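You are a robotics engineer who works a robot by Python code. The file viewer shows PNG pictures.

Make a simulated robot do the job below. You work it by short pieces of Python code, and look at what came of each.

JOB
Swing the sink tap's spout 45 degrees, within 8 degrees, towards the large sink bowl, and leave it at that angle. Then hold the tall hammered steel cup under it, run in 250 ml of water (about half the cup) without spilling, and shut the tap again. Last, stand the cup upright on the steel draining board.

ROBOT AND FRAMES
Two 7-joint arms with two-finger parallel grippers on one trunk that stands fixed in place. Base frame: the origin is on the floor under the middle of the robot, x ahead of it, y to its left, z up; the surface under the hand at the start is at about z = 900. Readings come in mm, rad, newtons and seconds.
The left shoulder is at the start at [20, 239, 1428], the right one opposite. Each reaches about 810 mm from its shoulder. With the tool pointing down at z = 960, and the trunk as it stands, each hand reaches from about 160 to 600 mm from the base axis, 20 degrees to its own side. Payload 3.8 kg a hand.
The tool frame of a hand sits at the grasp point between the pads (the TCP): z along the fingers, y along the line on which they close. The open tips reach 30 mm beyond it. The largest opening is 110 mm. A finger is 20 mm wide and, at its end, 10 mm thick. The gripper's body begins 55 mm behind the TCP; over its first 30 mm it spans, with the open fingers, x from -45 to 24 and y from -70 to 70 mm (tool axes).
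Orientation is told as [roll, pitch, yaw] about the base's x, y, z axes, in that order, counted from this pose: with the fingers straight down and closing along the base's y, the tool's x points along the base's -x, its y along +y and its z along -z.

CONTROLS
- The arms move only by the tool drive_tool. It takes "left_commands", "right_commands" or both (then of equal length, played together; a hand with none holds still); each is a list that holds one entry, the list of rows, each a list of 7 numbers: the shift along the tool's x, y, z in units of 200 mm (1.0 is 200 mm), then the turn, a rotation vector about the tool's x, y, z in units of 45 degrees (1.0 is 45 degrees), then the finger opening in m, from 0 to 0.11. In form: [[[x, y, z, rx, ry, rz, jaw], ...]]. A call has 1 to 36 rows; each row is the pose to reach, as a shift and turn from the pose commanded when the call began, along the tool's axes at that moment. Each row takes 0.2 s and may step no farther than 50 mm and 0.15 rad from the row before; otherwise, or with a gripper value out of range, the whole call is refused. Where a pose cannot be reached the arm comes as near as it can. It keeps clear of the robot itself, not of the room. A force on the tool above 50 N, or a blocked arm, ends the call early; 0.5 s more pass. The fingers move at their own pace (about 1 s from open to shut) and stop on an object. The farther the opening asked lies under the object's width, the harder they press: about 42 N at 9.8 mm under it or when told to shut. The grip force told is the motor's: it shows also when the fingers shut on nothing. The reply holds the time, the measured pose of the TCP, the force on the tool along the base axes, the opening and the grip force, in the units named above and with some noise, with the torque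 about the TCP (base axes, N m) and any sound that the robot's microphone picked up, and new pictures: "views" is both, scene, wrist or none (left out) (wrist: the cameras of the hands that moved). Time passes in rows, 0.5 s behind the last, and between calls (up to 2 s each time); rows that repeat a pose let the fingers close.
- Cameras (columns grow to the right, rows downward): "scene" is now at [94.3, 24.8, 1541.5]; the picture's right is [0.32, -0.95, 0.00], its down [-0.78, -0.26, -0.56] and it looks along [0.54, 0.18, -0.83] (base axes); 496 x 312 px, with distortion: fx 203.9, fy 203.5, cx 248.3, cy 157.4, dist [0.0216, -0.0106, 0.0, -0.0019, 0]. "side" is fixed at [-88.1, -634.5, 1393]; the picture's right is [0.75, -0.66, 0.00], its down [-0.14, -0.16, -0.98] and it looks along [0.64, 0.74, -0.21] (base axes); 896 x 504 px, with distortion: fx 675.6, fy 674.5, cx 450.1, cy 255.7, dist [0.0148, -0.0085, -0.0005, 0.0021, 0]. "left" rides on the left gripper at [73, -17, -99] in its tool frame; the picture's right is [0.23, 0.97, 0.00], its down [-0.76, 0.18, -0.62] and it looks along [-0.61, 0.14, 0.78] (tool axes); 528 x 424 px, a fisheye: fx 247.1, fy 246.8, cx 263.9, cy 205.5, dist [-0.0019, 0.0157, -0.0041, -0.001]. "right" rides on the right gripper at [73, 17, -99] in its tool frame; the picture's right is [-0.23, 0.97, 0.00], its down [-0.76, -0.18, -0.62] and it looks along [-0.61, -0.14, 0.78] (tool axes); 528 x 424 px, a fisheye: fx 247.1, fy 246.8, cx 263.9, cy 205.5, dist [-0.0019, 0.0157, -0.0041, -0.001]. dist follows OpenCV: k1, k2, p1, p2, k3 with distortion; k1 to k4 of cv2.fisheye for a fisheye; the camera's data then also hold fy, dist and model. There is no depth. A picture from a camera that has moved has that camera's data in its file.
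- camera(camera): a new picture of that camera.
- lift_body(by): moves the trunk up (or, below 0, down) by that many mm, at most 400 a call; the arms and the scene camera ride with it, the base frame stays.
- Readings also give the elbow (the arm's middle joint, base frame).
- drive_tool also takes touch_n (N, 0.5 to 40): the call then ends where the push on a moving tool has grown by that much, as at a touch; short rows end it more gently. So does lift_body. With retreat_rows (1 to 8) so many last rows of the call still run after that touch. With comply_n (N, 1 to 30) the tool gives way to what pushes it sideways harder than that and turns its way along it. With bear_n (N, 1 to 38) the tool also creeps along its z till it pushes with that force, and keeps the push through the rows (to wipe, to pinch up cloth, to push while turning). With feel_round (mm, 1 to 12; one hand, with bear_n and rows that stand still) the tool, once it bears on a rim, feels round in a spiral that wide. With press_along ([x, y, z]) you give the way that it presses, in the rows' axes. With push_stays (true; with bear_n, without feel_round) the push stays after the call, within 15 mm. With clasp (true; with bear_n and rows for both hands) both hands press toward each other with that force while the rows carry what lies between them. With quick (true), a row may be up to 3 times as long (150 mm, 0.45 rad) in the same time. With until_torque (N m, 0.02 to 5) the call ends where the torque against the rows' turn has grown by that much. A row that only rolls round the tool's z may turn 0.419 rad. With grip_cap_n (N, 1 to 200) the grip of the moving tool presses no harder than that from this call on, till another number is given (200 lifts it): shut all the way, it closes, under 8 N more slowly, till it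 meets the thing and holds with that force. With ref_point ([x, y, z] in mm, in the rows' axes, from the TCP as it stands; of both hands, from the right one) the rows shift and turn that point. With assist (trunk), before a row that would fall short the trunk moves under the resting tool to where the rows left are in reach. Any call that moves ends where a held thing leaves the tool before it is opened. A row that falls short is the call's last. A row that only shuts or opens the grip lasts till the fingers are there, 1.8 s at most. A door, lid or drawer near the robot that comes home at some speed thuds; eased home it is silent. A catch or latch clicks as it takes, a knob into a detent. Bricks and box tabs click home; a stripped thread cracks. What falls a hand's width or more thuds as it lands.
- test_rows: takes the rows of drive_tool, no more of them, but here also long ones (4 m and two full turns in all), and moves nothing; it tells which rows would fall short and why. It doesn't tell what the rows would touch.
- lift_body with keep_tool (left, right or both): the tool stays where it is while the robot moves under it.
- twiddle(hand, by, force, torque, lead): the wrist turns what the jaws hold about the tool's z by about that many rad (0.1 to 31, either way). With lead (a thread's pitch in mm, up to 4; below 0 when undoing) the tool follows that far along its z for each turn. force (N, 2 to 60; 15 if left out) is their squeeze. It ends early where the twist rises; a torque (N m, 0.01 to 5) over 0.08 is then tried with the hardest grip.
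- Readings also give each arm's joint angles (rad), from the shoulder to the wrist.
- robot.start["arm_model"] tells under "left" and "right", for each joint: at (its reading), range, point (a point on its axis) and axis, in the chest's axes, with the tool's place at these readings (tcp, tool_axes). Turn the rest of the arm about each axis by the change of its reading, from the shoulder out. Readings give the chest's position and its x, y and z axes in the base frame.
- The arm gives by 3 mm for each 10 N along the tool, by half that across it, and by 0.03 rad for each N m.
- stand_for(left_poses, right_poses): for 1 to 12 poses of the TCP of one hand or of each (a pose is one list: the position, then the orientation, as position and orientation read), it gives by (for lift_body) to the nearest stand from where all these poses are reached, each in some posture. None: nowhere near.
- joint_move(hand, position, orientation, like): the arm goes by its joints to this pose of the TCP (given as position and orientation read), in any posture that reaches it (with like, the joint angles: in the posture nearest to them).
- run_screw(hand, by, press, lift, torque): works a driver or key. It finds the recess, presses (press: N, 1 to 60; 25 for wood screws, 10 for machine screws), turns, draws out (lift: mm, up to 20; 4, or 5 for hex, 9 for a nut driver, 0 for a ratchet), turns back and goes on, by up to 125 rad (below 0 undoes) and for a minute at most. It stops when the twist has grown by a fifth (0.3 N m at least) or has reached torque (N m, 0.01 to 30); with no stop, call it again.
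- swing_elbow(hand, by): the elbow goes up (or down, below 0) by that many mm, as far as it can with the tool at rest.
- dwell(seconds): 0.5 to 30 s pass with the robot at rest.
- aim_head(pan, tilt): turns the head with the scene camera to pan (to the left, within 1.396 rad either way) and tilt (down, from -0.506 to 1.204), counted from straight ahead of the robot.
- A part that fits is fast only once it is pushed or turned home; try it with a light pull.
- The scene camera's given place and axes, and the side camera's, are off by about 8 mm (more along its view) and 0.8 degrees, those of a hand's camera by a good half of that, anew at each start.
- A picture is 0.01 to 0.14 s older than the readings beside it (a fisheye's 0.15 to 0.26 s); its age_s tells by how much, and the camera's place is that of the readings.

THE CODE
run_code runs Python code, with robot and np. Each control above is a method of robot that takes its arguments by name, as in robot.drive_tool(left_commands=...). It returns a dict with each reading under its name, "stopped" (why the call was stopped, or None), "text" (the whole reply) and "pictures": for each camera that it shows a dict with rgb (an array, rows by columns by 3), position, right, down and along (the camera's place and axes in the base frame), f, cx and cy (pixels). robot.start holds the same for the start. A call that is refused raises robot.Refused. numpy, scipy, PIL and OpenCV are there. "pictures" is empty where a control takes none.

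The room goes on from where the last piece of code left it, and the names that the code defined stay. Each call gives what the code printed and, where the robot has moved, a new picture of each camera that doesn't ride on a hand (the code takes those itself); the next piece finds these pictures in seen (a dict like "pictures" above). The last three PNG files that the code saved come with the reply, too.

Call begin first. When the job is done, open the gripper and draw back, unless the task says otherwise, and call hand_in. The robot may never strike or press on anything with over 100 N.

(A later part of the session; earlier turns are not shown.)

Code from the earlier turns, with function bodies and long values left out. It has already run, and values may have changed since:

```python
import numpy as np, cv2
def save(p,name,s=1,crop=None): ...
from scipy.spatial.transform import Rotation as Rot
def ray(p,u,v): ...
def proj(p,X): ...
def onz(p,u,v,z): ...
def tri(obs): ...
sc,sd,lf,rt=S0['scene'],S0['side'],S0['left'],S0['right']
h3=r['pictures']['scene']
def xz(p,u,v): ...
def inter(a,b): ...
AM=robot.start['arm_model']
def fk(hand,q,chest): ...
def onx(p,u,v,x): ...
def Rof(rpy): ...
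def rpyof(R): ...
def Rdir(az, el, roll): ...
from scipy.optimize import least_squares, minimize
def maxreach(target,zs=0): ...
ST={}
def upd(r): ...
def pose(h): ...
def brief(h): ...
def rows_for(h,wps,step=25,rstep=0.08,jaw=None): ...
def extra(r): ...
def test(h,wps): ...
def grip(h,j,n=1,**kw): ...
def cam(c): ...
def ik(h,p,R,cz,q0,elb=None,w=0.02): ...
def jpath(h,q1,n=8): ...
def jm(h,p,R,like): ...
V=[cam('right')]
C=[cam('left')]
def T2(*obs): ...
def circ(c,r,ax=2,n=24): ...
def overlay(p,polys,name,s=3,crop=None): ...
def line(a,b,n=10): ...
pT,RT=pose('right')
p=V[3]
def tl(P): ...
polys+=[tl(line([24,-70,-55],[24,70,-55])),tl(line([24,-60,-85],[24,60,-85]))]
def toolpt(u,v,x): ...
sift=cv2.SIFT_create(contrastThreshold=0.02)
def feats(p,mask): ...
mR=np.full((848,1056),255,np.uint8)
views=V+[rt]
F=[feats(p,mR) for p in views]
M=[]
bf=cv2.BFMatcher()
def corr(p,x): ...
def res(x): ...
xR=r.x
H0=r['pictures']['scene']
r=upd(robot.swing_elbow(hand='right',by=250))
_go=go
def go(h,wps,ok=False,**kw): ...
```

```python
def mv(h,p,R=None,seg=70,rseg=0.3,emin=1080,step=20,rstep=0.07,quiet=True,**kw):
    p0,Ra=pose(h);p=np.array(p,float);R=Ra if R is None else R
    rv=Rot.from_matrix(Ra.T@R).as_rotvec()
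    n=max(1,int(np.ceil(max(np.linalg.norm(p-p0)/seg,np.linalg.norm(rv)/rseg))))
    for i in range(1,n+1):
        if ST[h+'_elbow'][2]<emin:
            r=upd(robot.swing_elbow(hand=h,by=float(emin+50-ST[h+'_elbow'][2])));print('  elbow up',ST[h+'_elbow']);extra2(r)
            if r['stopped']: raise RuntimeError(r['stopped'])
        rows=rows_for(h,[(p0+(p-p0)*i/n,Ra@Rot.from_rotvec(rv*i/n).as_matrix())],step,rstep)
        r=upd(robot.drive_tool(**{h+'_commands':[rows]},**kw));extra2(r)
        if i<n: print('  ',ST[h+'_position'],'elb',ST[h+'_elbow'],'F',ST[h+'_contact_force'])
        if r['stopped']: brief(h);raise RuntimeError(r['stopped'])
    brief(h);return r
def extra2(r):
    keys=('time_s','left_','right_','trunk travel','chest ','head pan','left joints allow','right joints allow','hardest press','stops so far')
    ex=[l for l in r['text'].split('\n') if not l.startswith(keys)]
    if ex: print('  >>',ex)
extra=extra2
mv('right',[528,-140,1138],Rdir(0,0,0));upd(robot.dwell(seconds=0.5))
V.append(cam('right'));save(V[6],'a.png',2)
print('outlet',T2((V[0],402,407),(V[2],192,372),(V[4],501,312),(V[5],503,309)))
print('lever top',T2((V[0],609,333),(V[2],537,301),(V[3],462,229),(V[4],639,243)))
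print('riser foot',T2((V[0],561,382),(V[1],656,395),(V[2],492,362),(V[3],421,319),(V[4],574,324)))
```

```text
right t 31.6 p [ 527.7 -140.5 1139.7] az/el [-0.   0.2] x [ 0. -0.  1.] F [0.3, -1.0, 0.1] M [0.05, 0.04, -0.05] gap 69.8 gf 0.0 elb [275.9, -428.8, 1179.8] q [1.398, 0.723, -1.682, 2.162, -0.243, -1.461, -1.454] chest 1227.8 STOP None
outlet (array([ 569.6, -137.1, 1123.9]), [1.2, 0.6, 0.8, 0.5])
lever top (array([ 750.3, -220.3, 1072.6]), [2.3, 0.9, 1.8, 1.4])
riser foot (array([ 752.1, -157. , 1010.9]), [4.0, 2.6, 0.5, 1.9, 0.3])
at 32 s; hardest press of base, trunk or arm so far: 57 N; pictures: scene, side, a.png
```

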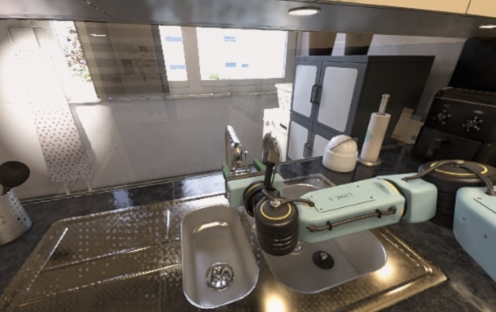

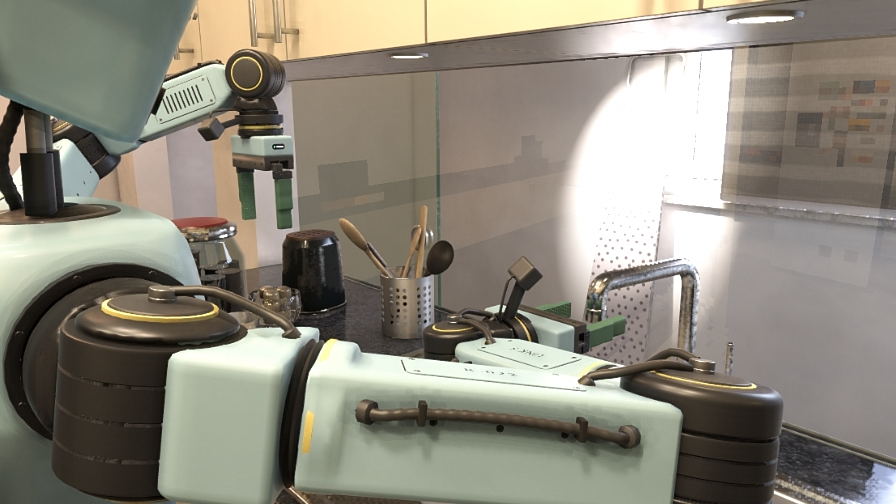

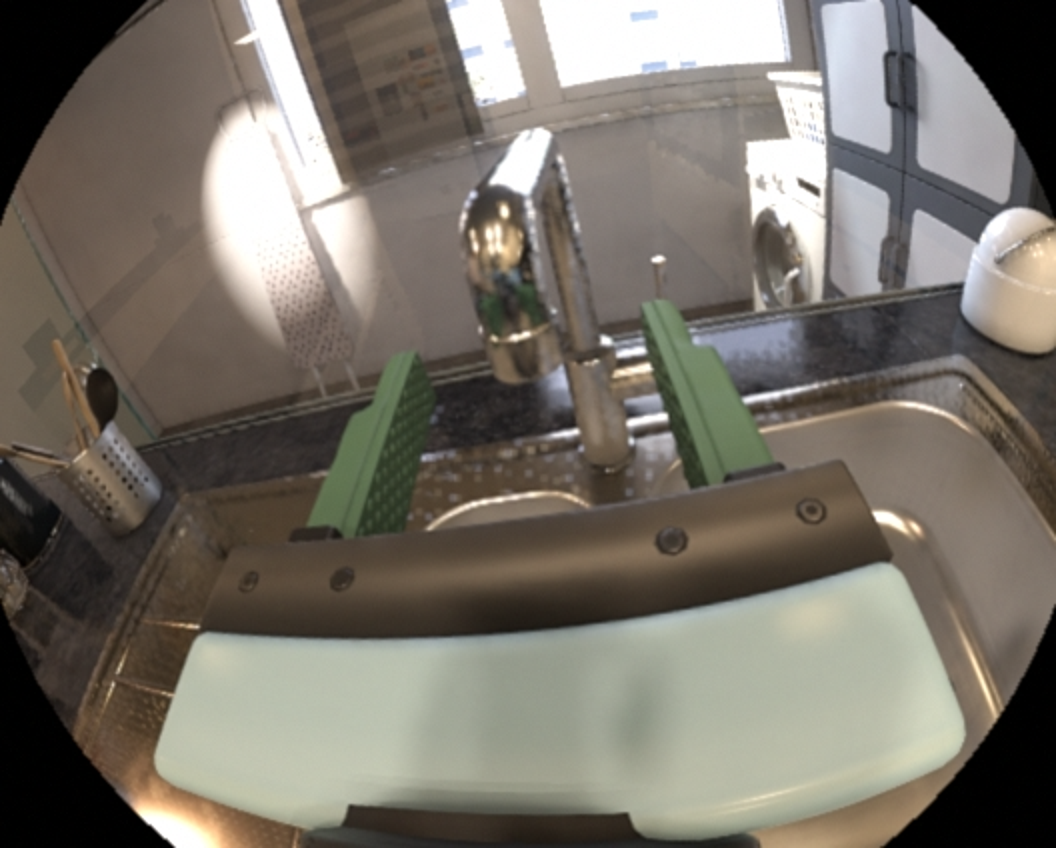

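```python
AX=np.array([752,-157.]);N0=np.array([569.6,-137.1])
mv('right',[566,-137,1137],Rdir(-3,0,0),step=10,touch_n=8)
V.append(cam('right'));save(V[7],'a.png',2)
grip('right',0.036,n=3)
grip('right',0.0,n=1,grip_cap_n=6)
upd(robot.dwell(seconds=1));brief('right')
V.append(cam('right'));save(V[8],'b.png',2)
```

```text
right t 34.1 p [ 566.2 -136.2 1136.2] az/el [-2.8 -0. ] x [-0.  0.  1.] F [0.6, -0.4, 0.2] M [-0.03, 0.04, 0.02] gap 69.8 gf 0.1 elb [291.3, -410.0, 1177.0] q [1.396, 0.649, -1.663, 2.002, -0.23, -1.421, -1.452] chest 1227.8 STOP None
right t 35.3 p [ 566.1 -136.3 1136.3] az/el [-2.9 -0.1] x [-0.    0.01  1.  ] F [0.4, 0.0, -0.4] M [-0.02, 0.06, -0.03] gap 35.8 gf 0.1 elb [289.5, -409.3, 1174.3] q [1.396, 0.651, -1.663, 2.002, -0.23, -1.421, -1.452] chest 1227.8 STOP None
right t 37.0 p [ 566.1 -136.3 1136.3] az/el [-2.9 -0.1] x [-0.  0.  1.] F [0.2, 0.5, 0.0] M [-0.01, -0.01, 0.0] gap 23.6 gf 4.9 elb [289.5, -409.3, 1174.3] q [1.396, 0.651, -1.663, 2.002, -0.23, -1.421, -1.452] chest 1227.8 STOP None
right t 38.0 p [ 566.1 -136.3 1136.3] az/el [-2.7 -0.1] x [-0.  0.  1.] F [0.5, 0.2, 0.2] M [0.01, -0.01, -0.02] gap 23.6 gf 4.4 elb [289.5, -409.3, 1174.3] q [1.396, 0.651, -1.663, 2.002, -0.23, -1.421, -1.452] chest 1227.8 STOP None
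at 38 s; hardest press of base, trunk or arm so far: 57 N; pictures: scene, side, a.png, b.png
```

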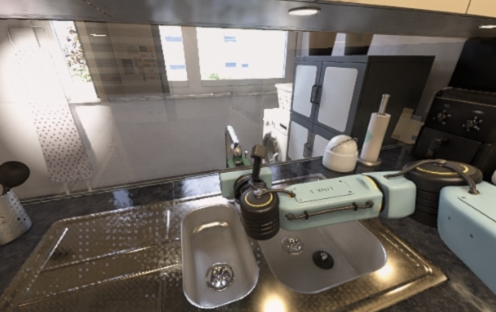

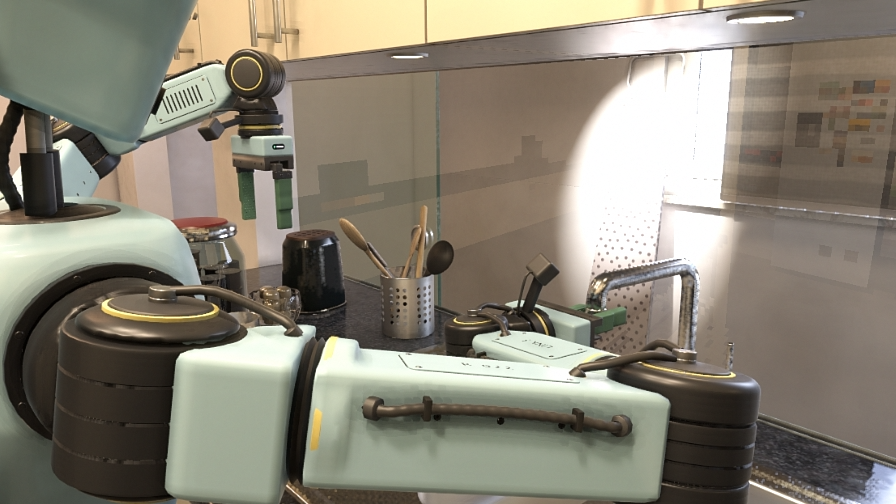

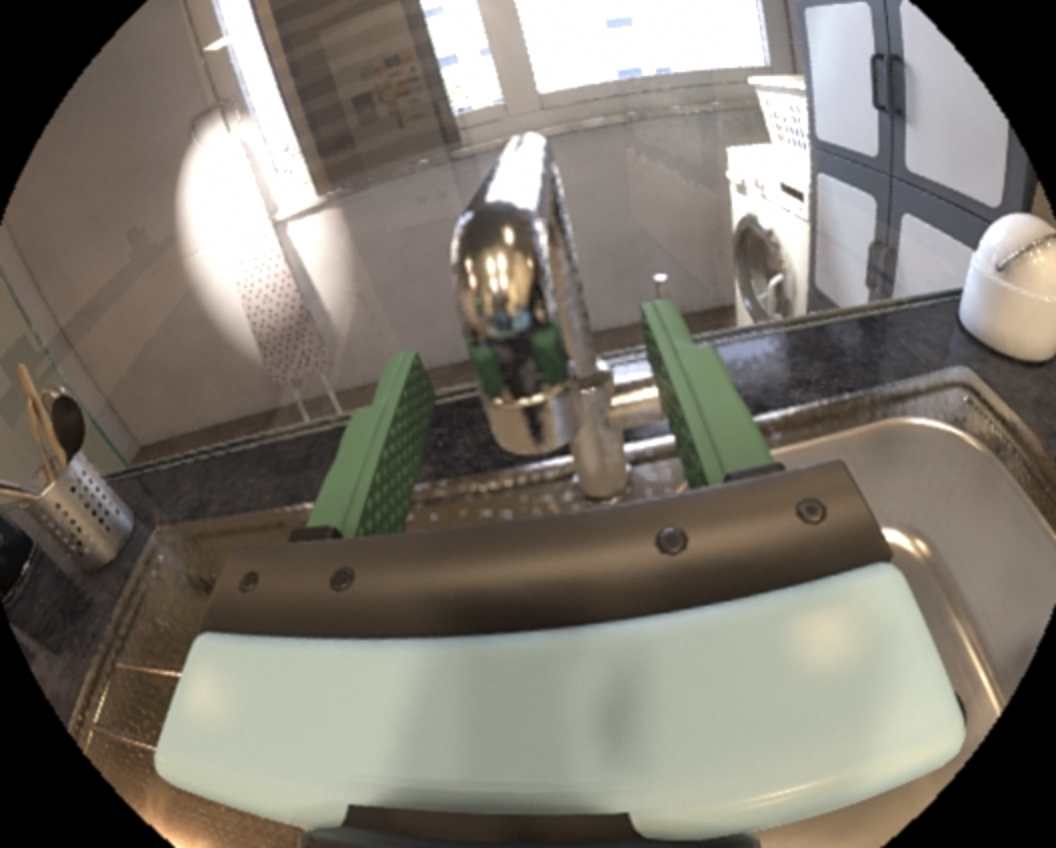

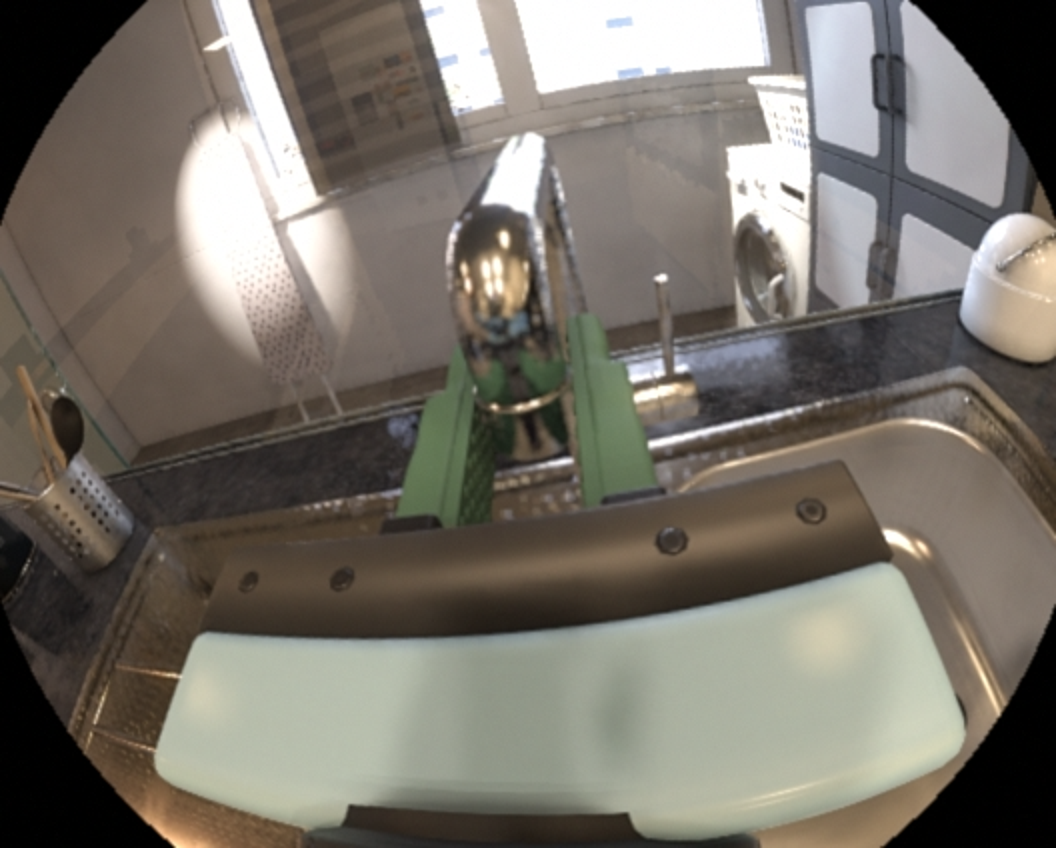

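```python
pg,Rg=pose('right');A3=np.array([*AX,0])
def arc(a):
    Z=Rot.from_euler('z',a,degrees=True).as_matrix();return A3+Z@(pg-A3),Z@Rg
a0=0
for a1 in (10,22,34,46):
    go('right',[arc(a) for a in np.linspace(a0,a1,7)[1:]],step=30,touch_n=15);a0=a1
    assert ST['right_elbow'][2]>1050
upd(robot.dwell(seconds=1));brief('right')
V.append(cam('right'));save(V[9],'a.png',2)
```

```text
right t 39.8 p [ 566.2 -169.  1135.8] az/el [ 7.2 -0.2] x [-0.  0.  1.] F [-1.0, 0.1, 1.0] M [-0.03, 0.0, 0.04] gap 23.6 gf 4.8 elb [253.4, -459.8, 1188.1] q [1.428, 0.84, -1.7, 2.056, -0.278, -1.122, -1.389] chest 1226.1 STOP None
right t 41.8 p [ 572.  -207.1 1136.1] az/el [19.1  0.4] x [0.   0.01 1.  ] F [0.7, 1.7, -0.6] M [-0.03, 0.03, 0.02] gap 23.6 gf 4.4 elb [209.7, -498.4, 1194.1] q [1.429, 1.025, -1.688, 2.007, -0.387, -0.689, -1.29] chest 1226.1 STOP None
right t 43.9 p [ 586.9 -242.8 1137.4] az/el [31.3 -0.6] x [-0.01 -0.    1.  ] F [0.1, 1.9, -0.8] M [-0.01, 0.04, 0.03] gap 23.6 gf 4.5 elb [181.4, -513.4, 1174.4] q [1.229, 1.107, -1.419, 1.822, -0.81, -0.208, -0.942] chest 1226.1 STOP None
right t 46.0 p [ 605.6 -275.1 1136.3] az/el [43.6  0.1] x [0. 0. 1.] F [-3.5, 5.4, 0.7] M [-0.04, 0.0, -0.05] gap 23.6 gf 5.0 elb [183.0, -480.0, 1085.2] q [0.745, 0.897, -0.606, 1.538, -0.956, 0.471, -1.066] chest 1226.8 STOP None
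right t 47.0 p [ 605.6 -275.1 1136.3] az/el [43.8  0.1] x [0. 0. 1.] F [-2.9, 5.9, 0.0] M [-0.03, 0.01, -0.03] gap 23.6 gf 5.1 elb [183.0, -480.0, 1085.2] q [0.745, 0.897, -0.604, 1.538, -0.956, 0.471, -1.066] chest 1226.8 STOP None
at 47 s; hardest press of base, trunk or arm so far: 57 N; pictures: scene, side, a.png
```

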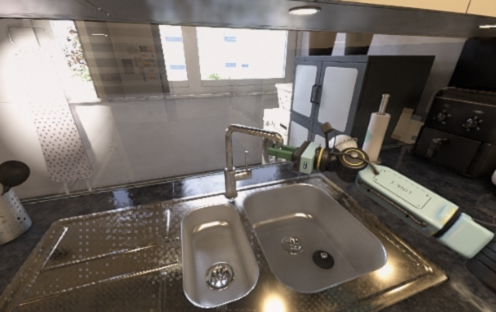

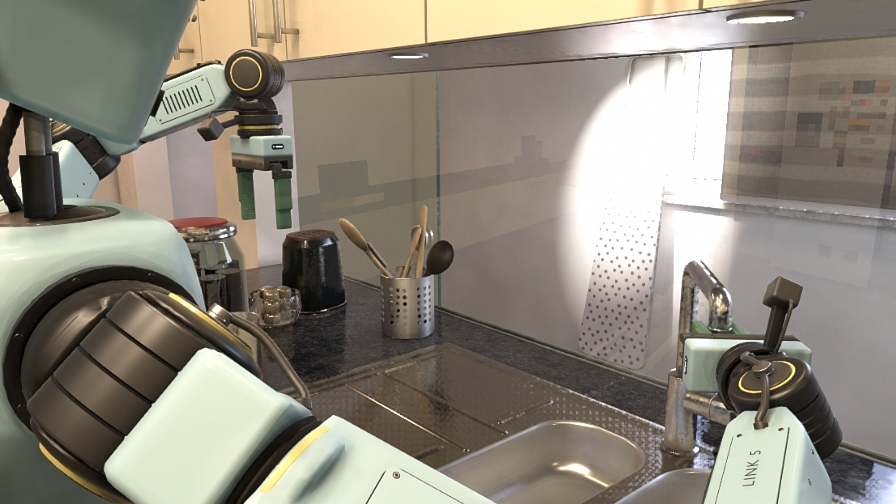

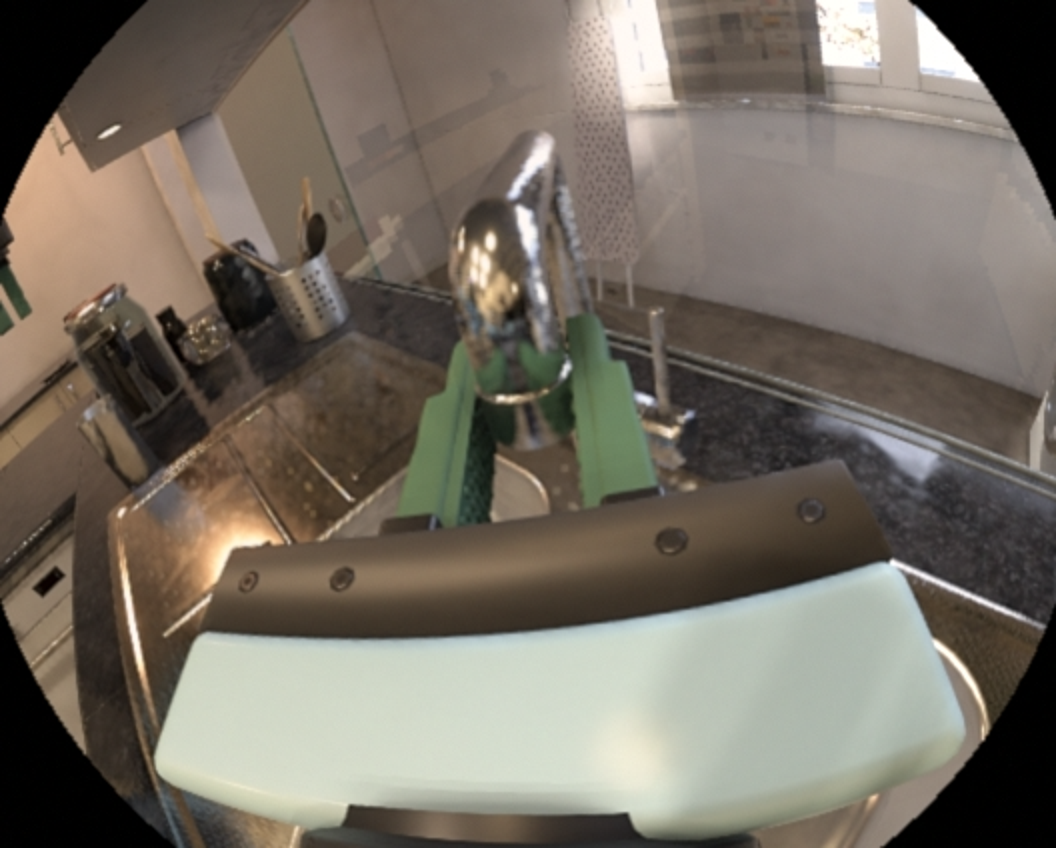

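```python
grip('right',0.06,n=3)
V.append(cam('right'));save(V[10],'a.png',2)
p,R=pose('right')
mv('right',p-70*R[:,2]+[0,0,10],emin=1120)
upd(robot.dwell(seconds=0.5));V.append(cam('right'));save(V[11],'b.png',2)
mv('right',[640,-390,1110],Rdir(62,5,0),emin=1120)
upd(robot.dwell(seconds=0.5));V.append(cam('right'));save(V[12],'c.png',2)
```

```text
right t 49.0 p [ 605.6 -275.4 1136. ] az/el [43.7  0.2] x [0. 0. 1.] F [-0.6, 0.7, 0.0] M [-0.01, 0.01, 0.0] gap 59.6 gf 0.1 elb [184.6, -481.9, 1086.7] q [0.747, 0.899, -0.607, 1.539, -0.955, 0.469, -1.066] chest 1226.6 STOP None
  elbow up [191.5, -508.1, 1163.9]
   [580.4, -302.0, 1141.2] elb [159.1, -521.0, 1172.0] F [0.4, 0.9, 0.7]
right t 52.3 p [ 556.4 -323.2 1143.4] az/el [44.  -0.1] x [ 0. -0.  1.] F [0.6, 0.4, -0.5] M [0.02, 0.01, -0.01] gap 59.6 gf 0.1 elb [134.8, -537.0, 1176.6] q [1.079, 1.264, -1.208, 1.663, 0.075, 0.401, -1.813] chest 1226.1 STOP None
   [597.1, -357.5, 1127.6] elb [186.5, -510.9, 1177.4] F [1.0, 0.8, -0.3]
  >> ['right hand out of reach, approached as far as the arm can: row 3 (row 3: the arm is stretched; short by 4.0 mm and 0.017 rad)']
right t 54.9 p [ 637.6 -385.4 1110.7] az/el [61.6  4.6] x [0.04 0.07 1.  ] F [0.1, 0.2, -0.1] M [-0.02, -0.01, 0.03] gap 59.6 gf 0.1 elb [281.9, -422.9, 1173.5] q [1.351, 0.691, -1.393, 0.34, -0.152, 1.422, -1.7] chest 1226.1 STOP None
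at 55 s; hardest press of base, trunk or arm so far: 57 N; pictures: scene, side, a.png, b.png, c.png
```

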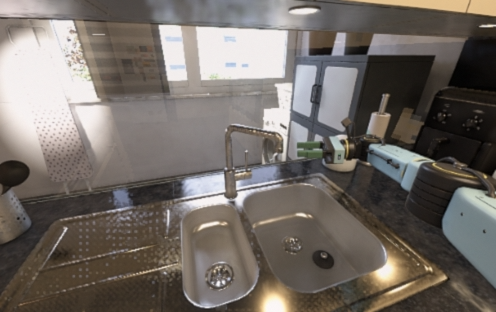

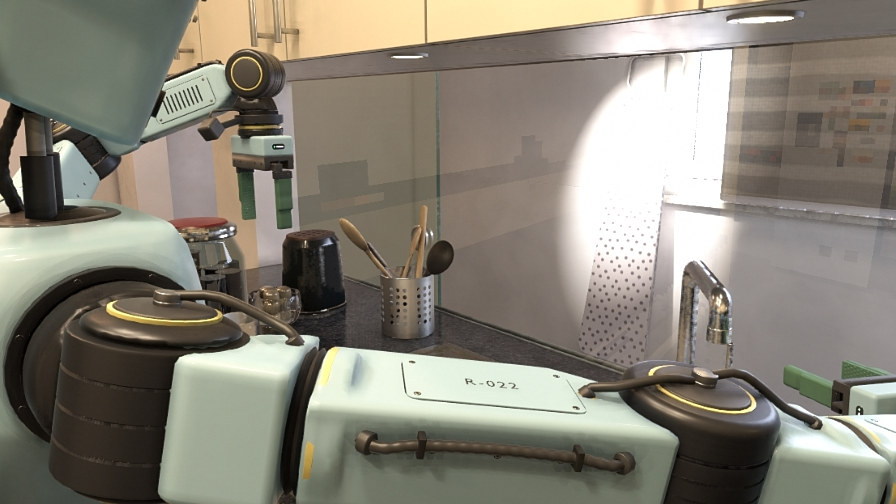

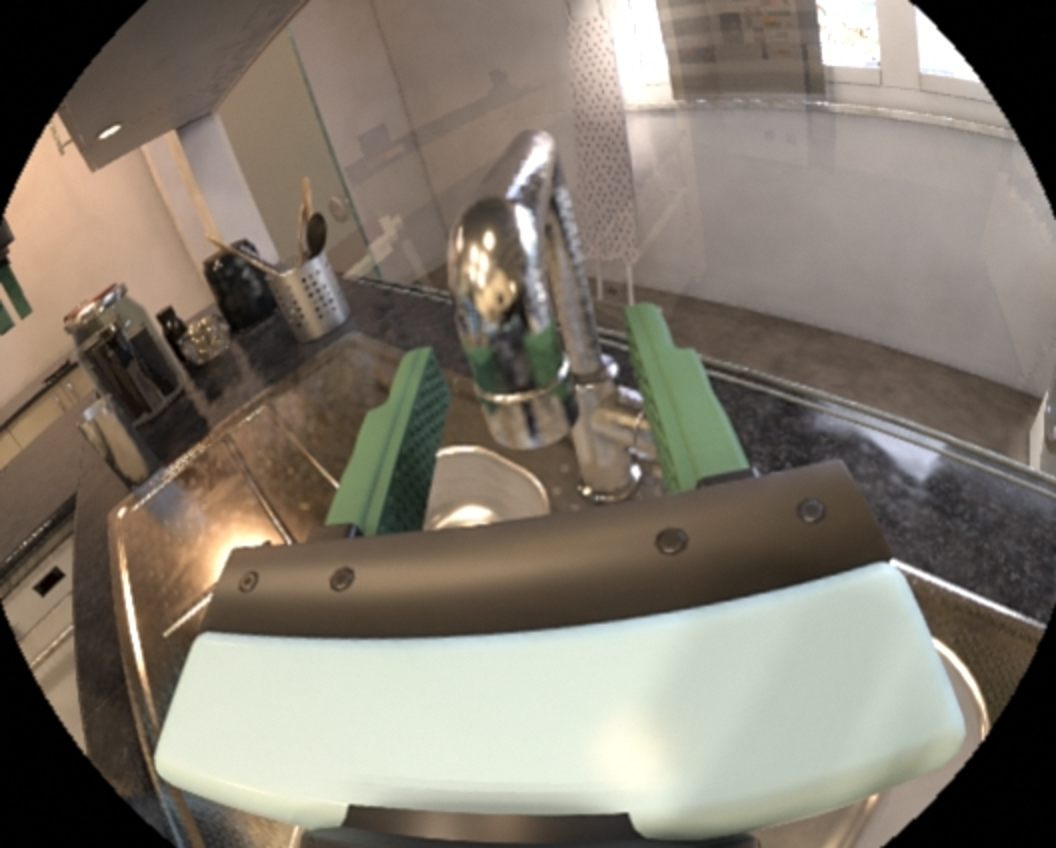

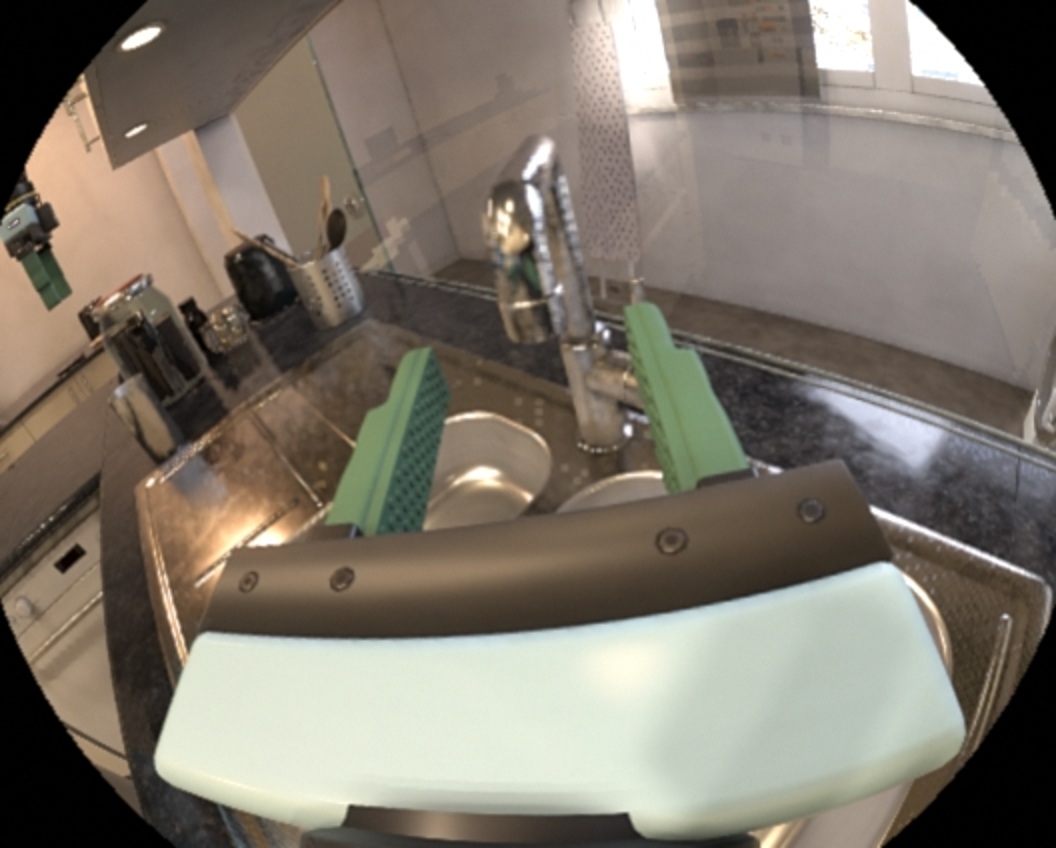

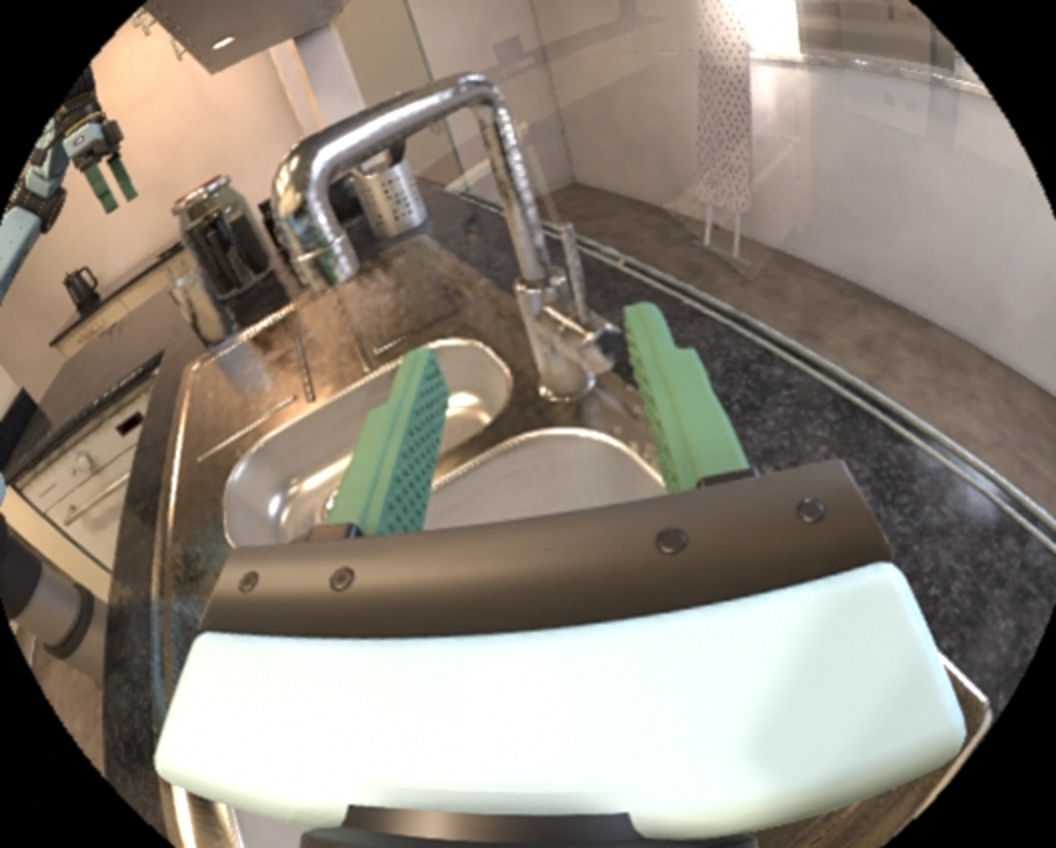

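```python
N1,e=T2((V[10],530,425),(V[11],530,330),(V[12],332,274));print('outlet',N1,e)
print('old outlet',T2((V[0],402,407),(V[2],192,372),(V[4],501,312),(V[6],527,363),(V[7],534,428)))
rf=T2((V[0],561,382),(V[1],656,395),(V[2],492,362),(V[3],421,319),(V[4],574,324),(V[11],583,338),(V[12],537,280),(V[10],592,375));print('axis',rf)
print('lever top',T2((V[0],609,333),(V[2],537,301),(V[3],462,229),(V[4],639,243),(V[12],566,226),(V[9],657,311),(V[8],660,277)))
ang=lambda n,a: np.degrees(np.arctan2(a[1]-n[1],a[0]-n[0]))
print('swing',ang(N0,AX),ang(N1,AX),ang(N1,AX)-ang(N0,AX),np.linalg.norm(N1[:2]-AX))
sd2=seen['side'];save(sd2,'a.png',4,(560,240,780,400))
ax_s=onz(sd,688,268,1176)
for nm,(p_,uv) in dict(a=(sd,(596,321)),b=(sd2,(719.5,340))).items():
    # outlet on the circle about the axis as the side camera sees it
    o,d=ray(p_,*uv);ao,ad=ray(sd,686.5,321);a=ao+ad*np.linalg.norm(AX-ao[:2])/np.linalg.norm(ad[:2])
    ts=np.linspace(600,a@d-o@d,4000);P=o+ts[:,None]*d;i=np.argmin(abs(np.linalg.norm(P[:,:2]-a[:2],axis=1)-184));print(nm,P[i],ang(P[i],a))
print('cup top',tri([(C[0],353,116),(lf,399,125),(V[12],92.5,145),(V[1],34,309)]))
print('cup top',tri([(C[0],353,116),(lf,399,125),(sd,236.3,318),(h3,242,160),(sc,143,144)]))
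for z in(1030,1040,1050):
    P=np.array([onz(C[0],u/2,v/2,z) for u,v in[(652,232),(760,232),(706,180),(706,286)]]);print(z,P.mean(0),np.linalg.norm(P[0]-P[1]),np.linalg.norm(P[2]-P[3]))
```

```text
outlet [ 607.5 -267.7 1122.4] [0.6, 0.7, 1.3]
old outlet (array([ 569.9, -135.5, 1122.8]), [1.7, 1.2, 0.9, 1.5, 0.7])
axis (array([ 750. , -157.6, 1010.9]), [3.9, 4.0, 1.0, 2.1, 0.9, 3.0, 2.5, 2.3])
lever top (array([ 750.8, -218.7, 1072.4]), [3.7, 1.4, 1.2, 0.7, 1.4, 1.5, 2.4])
swing -6.226393477014293 37.45536320315116 43.68175668016545 182.02950310320577
a [ 574.572 -148.418 1133.567] -5.80048976461986
b [ 617.277 -286.035 1135.777] 40.30248892739127
cup top (array([ 354.6,  465.4, 1011.2]), [4.8, 4.7, 8.8, 10.8])
cup top (array([ 354.4,  449.7, 1044.7]), [6.1, 9.4, 12.2, 10.4, 6.1])
1030 [ 352.634  453.397 1030.   ] 79.3321978480765 78.20603167589636
1040 [ 350.562  448.941 1040.   ] 76.81611164927928 75.72566276768528
1050 [ 348.49   444.485 1050.   ] 74.30002545048202 73.24529385947413
at 55 s; hardest press of base, trunk or arm so far: 57 N; pictures: a.png
```

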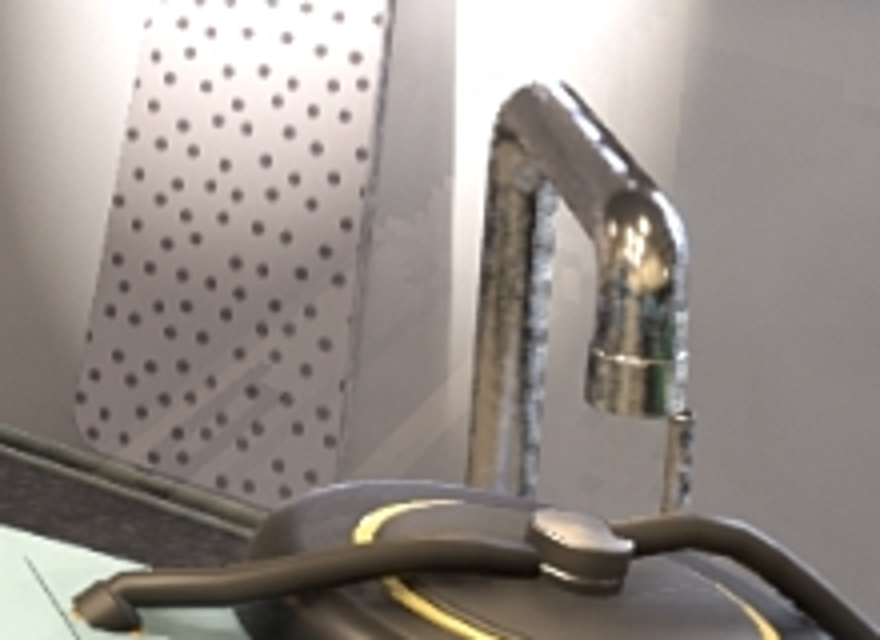

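```python
cz=ST['chest position'][2]
CUP=np.array([351,449.])
for az in(-15,0,15,30):
    R=Rdir(az,15,0);p=np.r_[CUP,1000]-8*R[:,2]
    for q0 in([0.5,1.0,-0.8,2.2,0,0,-1.5],[0.5,1.0,-0.8,2.2,2.5,0,1.5]):
        print(az,ik('left',p,R,cz,q0,elb=1150),ik('left',p+[0,0,110],R,cz,q0,elb=1180)[:2])
for az in(-42,-48,-54):
  for c in (1230,1180,1130,1080):
    R=Rdir(az,15,0);p=np.r_[N1[:2],975]-8*R[:,2]
    print(az,c,ik('left',p,R,c,[1.4,-.2,-1.57,.7,0,0,-1.5],elb=1100))
```

```text
-15 (array([ 1.818,  2.058, -2.345,  2.156, -2.266, -0.125,  0.257]), 0.03, array([-104.,  534., 1174.]), array([ 166.,  499., 1051.])) (array([-1.132,  0.944,  1.074,  2.378,  1.144, -0.357, -2.982]), 19.98)
-15 (array([ 1.453,  1.938, -2.132,  2.157,  1.378,  0.314,  2.982]), 0.27, array([ -75.,  549., 1221.]), array([ 166.,  498., 1051.])) (array([ 1.777,  2.157, -1.925,  2.309,  1.741, -0.221,  2.751]), 0.01)
0 (array([ 1.934,  2.104, -2.478,  2.302, -0.584, -0.353, -1.436]), 0.0, array([-111.,  526., 1152.]), array([ 160.,  449., 1051.])) (array([-1.132,  0.925,  1.05 ,  2.47 ,  0.592, -0.475, -2.424]), 0.01)
0 (array([ 1.93 ,  2.101, -2.477,  2.302,  2.551,  0.354,  1.715]), 0.0, array([-111.,  526., 1153.]), array([ 160.,  449., 1051.])) (array([ 1.268,  2.083, -1.655,  2.47 ,  2.842,  0.399,  1.806]), 0.11)
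15 (array([ 1.845,  1.897, -2.546,  2.405, -0.591, -0.894, -1.285]), 0.02, array([ -59.,  550., 1179.]), array([ 166.,  400., 1051.])) (array([-1.132,  1.032,  0.967,  2.493,  0.15 , -0.705, -1.942]), 24.03)
15 (array([ 1.845,  1.897, -2.546,  2.404,  2.551,  0.893,  1.857]), 0.02, array([ -59.,  549., 1179.]), array([ 166.,  400., 1051.])) (array([-1.132,  1.053,  0.8  ,  2.493,  2.842,  0.74 ,  1.512]), 35.46)
30 (array([ 0.513,  1.58 , -1.324,  2.448, -0.445, -1.447, -1.097]), 0.04, array([  38.,  561., 1207.]), array([ 185.,  353., 1051.])) (array([-1.034,  1.305,  0.755,  2.493, -0.079, -1.216, -1.584]), 42.22)
30 (array([ 0.52 ,  1.58 , -1.331,  2.448,  2.697,  1.447,  2.045]), 0.04, array([  38.,  561., 1207.]), array([ 185.,  353., 1051.])) (array([-1.132,  1.327,  0.719,  2.493,  2.842,  1.234,  1.7  ]), 45.15)
-42 1230 (array([ 1.143, -0.381, -1.569,  0.565, -0.248, -0.244, -1.613]), 8.07, array([ 281.,   91., 1110.]), array([ 461., -133., 1029.]))
-42 1180 (array([ 1.31 , -0.361, -1.748,  0.668,  0.017, -0.319, -1.593]), 0.0, array([ 299.,   98., 1100.]), array([ 465., -140., 1026.]))
-42 1130 (array([ 1.499, -0.333, -1.899,  0.797,  0.211, -0.372, -1.513]), 0.0, array([ 313.,  107., 1099.]), array([ 465., -140., 1026.]))
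-42 1080 (array([ 1.678, -0.333, -2.011,  0.865,  0.389, -0.371, -1.456]), 0.0, array([ 314.,  108., 1099.]), array([ 465., -140., 1026.]))
-48 1230 (array([ 1.154, -0.381, -1.569,  0.507, -0.261, -0.09 , -1.619]), 6.61, array([ 282.,   91., 1113.]), array([ 475., -121., 1028.]))
-48 1180 (array([ 1.315, -0.341, -1.748,  0.642,  0.045, -0.171, -1.646]), 0.0, array([ 302.,  103., 1101.]), array([ 480., -126., 1026.]))
-48 1130 (array([ 1.502, -0.31 , -1.908,  0.776,  0.191, -0.226, -1.517]), 0.0, array([ 316.,  114., 1100.]), array([ 480., -126., 1026.]))
-48 1080 (array([ 1.679, -0.311, -2.03 ,  0.846,  0.335, -0.226, -1.425]), 0.0, array([ 317.,  115., 1099.]), array([ 480., -126., 1026.]))
-54 1230 (array([ 1.166, -0.381, -1.569,  0.448, -0.237,  0.063, -1.661]), 8.22, array([ 284.,   91., 1116.]), array([ 489., -108., 1029.]))
-54 1180 (array([ 1.329, -0.346, -1.787,  0.571, -0.041, -0.001, -1.543]), 0.0, array([ 302.,  102., 1104.]), array([ 495., -113., 1026.]))
-54 1130 (array([ 1.503, -0.304, -1.928,  0.722,  0.103, -0.064, -1.442]), 0.0, array([ 317.,  116., 1099.]), array([ 495., -113., 1026.]))
-54 1080 (array([ 1.673, -0.301, -2.048,  0.797,  0.155, -0.069, -1.269]), 0.0, array([ 319.,  118., 1097.]), array([ 495., -113., 1026.]))
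at 55 s; hardest press of base, trunk or arm so far: 57 N; pictures: none, as the robot has not moved
```

```python
mv('right',[570,-410,1140],Rdir(45,10,0),emin=1120)
r=upd(robot.lift_body(by=130));brief('left');brief('right');extra(r)
cz=ST['chest position'][2]
pL=np.array([400,400,1230.]);RL=Rdir(0,15,0)
s=ik('left',pL,RL,cz,[0.8,1.0,-1.0,2.2,0,-0.5,-1.5],elb=1250);print(s);jpath('left',s[0],10)
R=Rdir(0,15,0);print(ik('left',np.r_[CUP,1000]-8*R[:,2],R,cz,s[0],elb=1200))
```

```text
[603.2, -399.8, 1125.9] elb [195.6, -503.2, 1181.4] F [-0.3, -0.3, 0.3]
right t 57.5 p [ 569.8 -409.1 1140.8] az/el [45.1  9.7] x [0.12 0.12 0.99] F [-0.5, 1.2, -0.5] M [0.01, 0.0, -0.05] gap 59.6 gf 0.1 elb [140.6, -536.8, 1200.3] q [1.325, 1.269, -1.408, 1.356, -0.218, 0.702, -1.501] chest 1224.3 STOP None
left t 59.6 p [ 362.2  329.2 1375. ] az/el [-63.3  89.9] x [-1. -0. -0.] F [-0.1, -0.9, -0.6] M [-0.01, 0.01, -0.01] gap 109.9 gf 0.1 elb [154.1, 516.2, 1458.7] q [2.264, 1.119, -1.744, 1.892, 2.011, -1.899, 0.824] chest 1355.4 STOP None
right t 59.6 p [ 570.8 -408.8 1271. ] az/el [45.2 10.1] x [0.12 0.13 0.98] F [0.4, -0.4, 0.9] M [0.0, 0.01, 0.01] gap 59.6 gf 0.0 elb [141.0, -540.0, 1333.8] q [1.354, 1.271, -1.449, 1.358, -0.204, 0.7, -1.513] chest 1355.4 STOP None
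(array([ 2.365,  2.   , -2.505,  2.452,  0.251, -0.688, -2.112]), 0.0, array([ -47.,  539., 1254.]), array([ 216.,  400., 1279.]))
0.0 tip [ 361.  331. 1346.] cam [ 271.  331. 1496.] wr [ 361.  331. 1566.] elb [ 152.  516. 1458.]
0.1 tip [ 386.  361. 1319.] cam [ 278.  375. 1456.] wr [ 355.  354. 1537.] elb [ 133.  530. 1441.]
0.2 tip [ 407.  391. 1295.] cam [ 287.  419. 1420.] wr [ 347.  374. 1506.] elb [ 113.  542. 1423.]
0.3 tip [ 423.  418. 1274.] cam [ 300.  459. 1391.] wr [ 336.  391. 1475.] elb [  93.  551. 1404.]
0.4 tip [ 436.  440. 1257.] cam [ 313.  492. 1371.] wr [ 323.  405. 1443.] elb [  73.  557. 1384.]
0.5 tip [ 444.  455. 1243.] cam [ 327.  514. 1359.] wr [ 308.  414. 1412.] elb [  52.  561. 1363.]
0.6 tip [ 448.  462. 1232.] cam [ 338.  521. 1355.] wr [ 292.  420. 1381.] elb [  32.  562. 1342.]
0.7 tip [ 449.  459. 1224.] cam [ 344.  511. 1354.] wr [ 274.  421. 1352.] elb [  11.  561. 1320.]
0.8 tip [ 446.  448. 1220.] cam [ 342.  485. 1355.] wr [ 256.  418. 1325.] elb [  -8.  556. 1298.]
0.9 tip [ 440.  428. 1219.] cam [ 331.  447. 1354.] wr [ 237.  411. 1301.] elb [ -27.  549. 1276.]
1.0 tip [ 430.  400. 1222.] cam [ 309.  400. 1348.] wr [ 218.  400. 1279.] elb [ -46.  539. 1254.]
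(array([-0.787,  0.94 ,  0.099,  1.958, -1.366, -0.331, -0.883]), 0.01, array([ -93.,  501., 1202.]), array([ 160.,  449., 1051.]))
at 60 s; hardest press of base, trunk or arm so far: 57 N; pictures: scene, side
```

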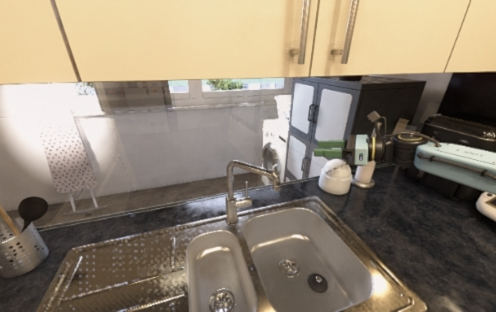

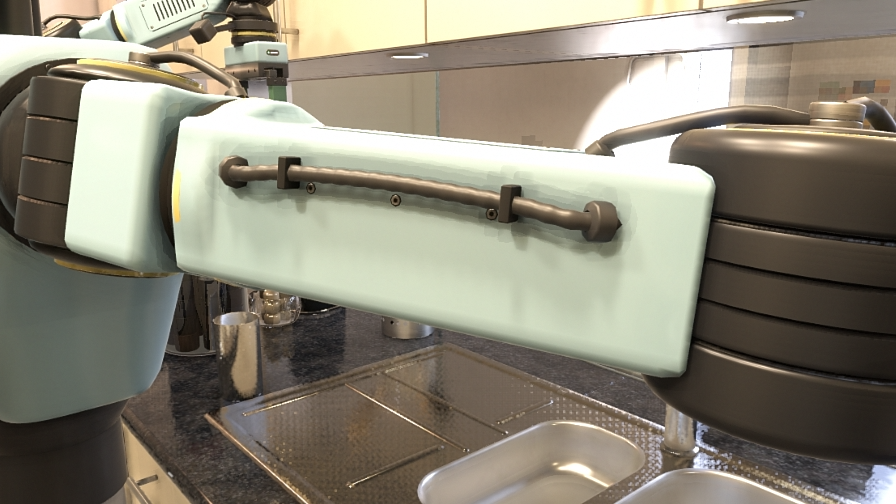

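```python
pL=np.array([400,420,1180.]);RL=Rdir(0,15,0)
s=ik('left',pL,RL,cz,[0,1.0,-0.4,2.2,-1,-0.5,-1.2],elb=1190);print(s);jpath('left',s[0],10)
q=s[0]
for P in ([300,449,1120],[265,449,1022],[343,449,1002]):
    o=ik('left',np.array(P,float),RL,cz,q,elb=1130);print(o);q=o[0]
```

```text
(array([ 2.197,  1.954, -2.546,  2.343, -0.096, -0.536, -1.804]), 0.08, array([ -52.,  544., 1274.]), array([ 216.,  420., 1229.]))
0.0 tip [ 361.  331. 1346.] cam [ 271.  331. 1496.] wr [ 361.  331. 1566.] elb [ 152.  516. 1458.]
0.1 tip [ 395.  365. 1314.] cam [ 284.  373. 1449.] wr [ 361.  355. 1531.] elb [ 136.  529. 1440.]
0.2 tip [ 422.  401. 1287.] cam [ 297.  418. 1407.] wr [ 357.  377. 1495.] elb [ 118.  540. 1422.]
0.3 tip [ 443.  436. 1263.] cam [ 310.  461. 1374.] wr [ 349.  396. 1458.] elb [  99.  549. 1403.]
0.4 tip [ 458.  464. 1245.] cam [ 322.  499. 1350.] wr [ 338.  411. 1421.] elb [  79.  556. 1384.]
0.5 tip [ 466.  484. 1229.] cam [ 334.  525. 1336.] wr [ 324.  423. 1385.] elb [  59.  560. 1365.]
0.6 tip [ 469.  494. 1215.] cam [ 342.  537. 1328.] wr [ 306.  431. 1349.] elb [  37.  562. 1346.]
0.7 tip [ 467.  492. 1203.] cam [ 347.  531. 1325.] wr [ 286.  435. 1315.] elb [  16.  561. 1327.]
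0.8 tip [ 460.  478. 1192.] cam [ 344.  507. 1320.] wr [ 265.  434. 1284.] elb [  -6.  558. 1309.]
0.9 tip [ 448.  454. 1182.] cam [ 332.  469. 1312.] wr [ 242.  429. 1255.] elb [ -29.  552. 1291.]
1.0 tip [ 430.  420. 1172.] cam [ 309.  420. 1298.] wr [ 218.  420. 1229.] elb [ -51.  544. 1274.]
(array([ 2.15 ,  2.534, -2.486,  2.34 ,  0.707, -0.238, -2.982]), 0.07, array([-181.,  438., 1196.]), array([ 117.,  449., 1169.]))
(array([ 1.933,  2.437, -2.546,  2.204,  0.727, -0.011, -2.982]), 44.25, array([-192.,  460., 1249.]), array([  79.,  472., 1124.]))
(array([ 1.482,  1.591, -2.546,  1.78 ,  1.342,  0.713, -2.982]), 72.14, array([  27.,  561., 1330.]), array([ 172.,  532., 1070.]))
at 60 s; hardest press of base, trunk or arm so far: 57 N; pictures: none, as the robot has not moved
```

```python
def ikall(h,p,R,cz,elbs,n=12):
    rg=np.array(AM[h]['range']);rng=np.random.default_rng(0);out=[]
    for e in elbs:
        got=[]
        for i in range(n):
            q0=np.array([rng.uniform(-.8,1.5),rng.uniform(.2,1.2),rng.uniform(-1.8,.3),2,rng.uniform(-1.5,1.5),rng.uniform(-1,1),rng.uniform(-2.5,0)])
            s=ik(h,np.array(p,float),R,cz,q0,elb=e,w=0.3)
            if s[1]<1 and s[0][1]<1.5 and abs(s[2][2]-e)<10 and not any(np.abs(s[0]-g[0]).max()<0.2 for g in got): got.append(s)
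        for g in got: print('  ',e,g)
        out+=got
    return out
for P,az in (([400,420,1180],0),([270,449,1022],0),([343,449,1002],0),([400,420,1120],0)):
    print(P);o=ikall('left',P,Rdir(az,15,0),cz,(1100,1150,1200),n=5)
```

```text
[400, 420, 1180]
   1100 (array([-0.373,  0.567,  0.509,  2.343, -2.483,  0.785,  0.115]), 0.0, array([ -53.,  424., 1100.]), array([ 216.,  420., 1229.]))
   1150 (array([-0.514,  0.774,  0.476,  2.344,  0.5  , -0.646, -2.707]), 0.0, array([ -67.,  474., 1150.]), array([ 216.,  420., 1229.]))
   1200 (array([-0.656,  0.952,  0.481,  2.344,  0.284, -0.564, -2.359]), 0.0, array([ -67.,  509., 1200.]), array([ 216.,  420., 1229.]))
[270, 449, 1022]
   1100 (array([-0.712,  0.131,  0.666,  2.102, -1.58 ,  0.537, -1.126]), 0.0, array([-171.,  299., 1100.]), array([  86.,  449., 1071.]))
   1100 (array([-0.712,  0.131,  0.666,  2.102,  1.562, -0.537,  2.015]), 0.0, array([-171.,  299., 1100.]), array([  86.,  449., 1071.]))
   1150 (array([-0.887,  0.386,  0.509,  2.102, -1.312,  0.212, -1.237]), 0.01, array([-192.,  374., 1150.]), array([  86.,  449., 1071.]))
   1200 (array([-1.023,  0.632,  0.396,  2.102, -2.138, -0.115, -0.275]), 0.02, array([-183.,  438., 1200.]), array([  86.,  449., 1071.]))
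[343, 449, 1002]
   1100 (array([-0.609,  0.399,  0.417,  1.958, -1.777,  0.269, -0.847]), 0.0, array([-126.,  375., 1100.]), array([ 159.,  449., 1051.]))
   1150 (array([-0.719,  0.67 ,  0.256,  1.958, -0.845, -0.051, -1.588]), 0.03, array([-123.,  445., 1150.]), array([ 159.,  449., 1051.]))
   1200 (array([-0.787,  0.929,  0.106,  1.958, -1.368, -0.32 , -0.889]), 0.0, array([ -95.,  499., 1200.]), array([ 159.,  449., 1051.]))
[400, 420, 1120]
   1100 (array([-0.451,  0.539,  0.414,  2.231, -2.542,  0.575,  0.079]), 0.0, array([ -74.,  414., 1100.]), array([ 216.,  420., 1169.]))
   1150 (array([-0.564,  0.767,  0.341,  2.232,  0.286, -0.459, -2.581]), 0.0, array([ -78.,  470., 1150.]), array([ 216.,  420., 1169.]))
   1200 (array([-0.667,  0.969,  0.297,  2.232, -0.098, -0.438, -2.054]), 0.0, array([ -67.,  509., 1200.]), array([ 216.,  420., 1169.]))
at 60 s; hardest press of base, trunk or arm so far: 57 N; pictures: none, as the robot has not moved
```

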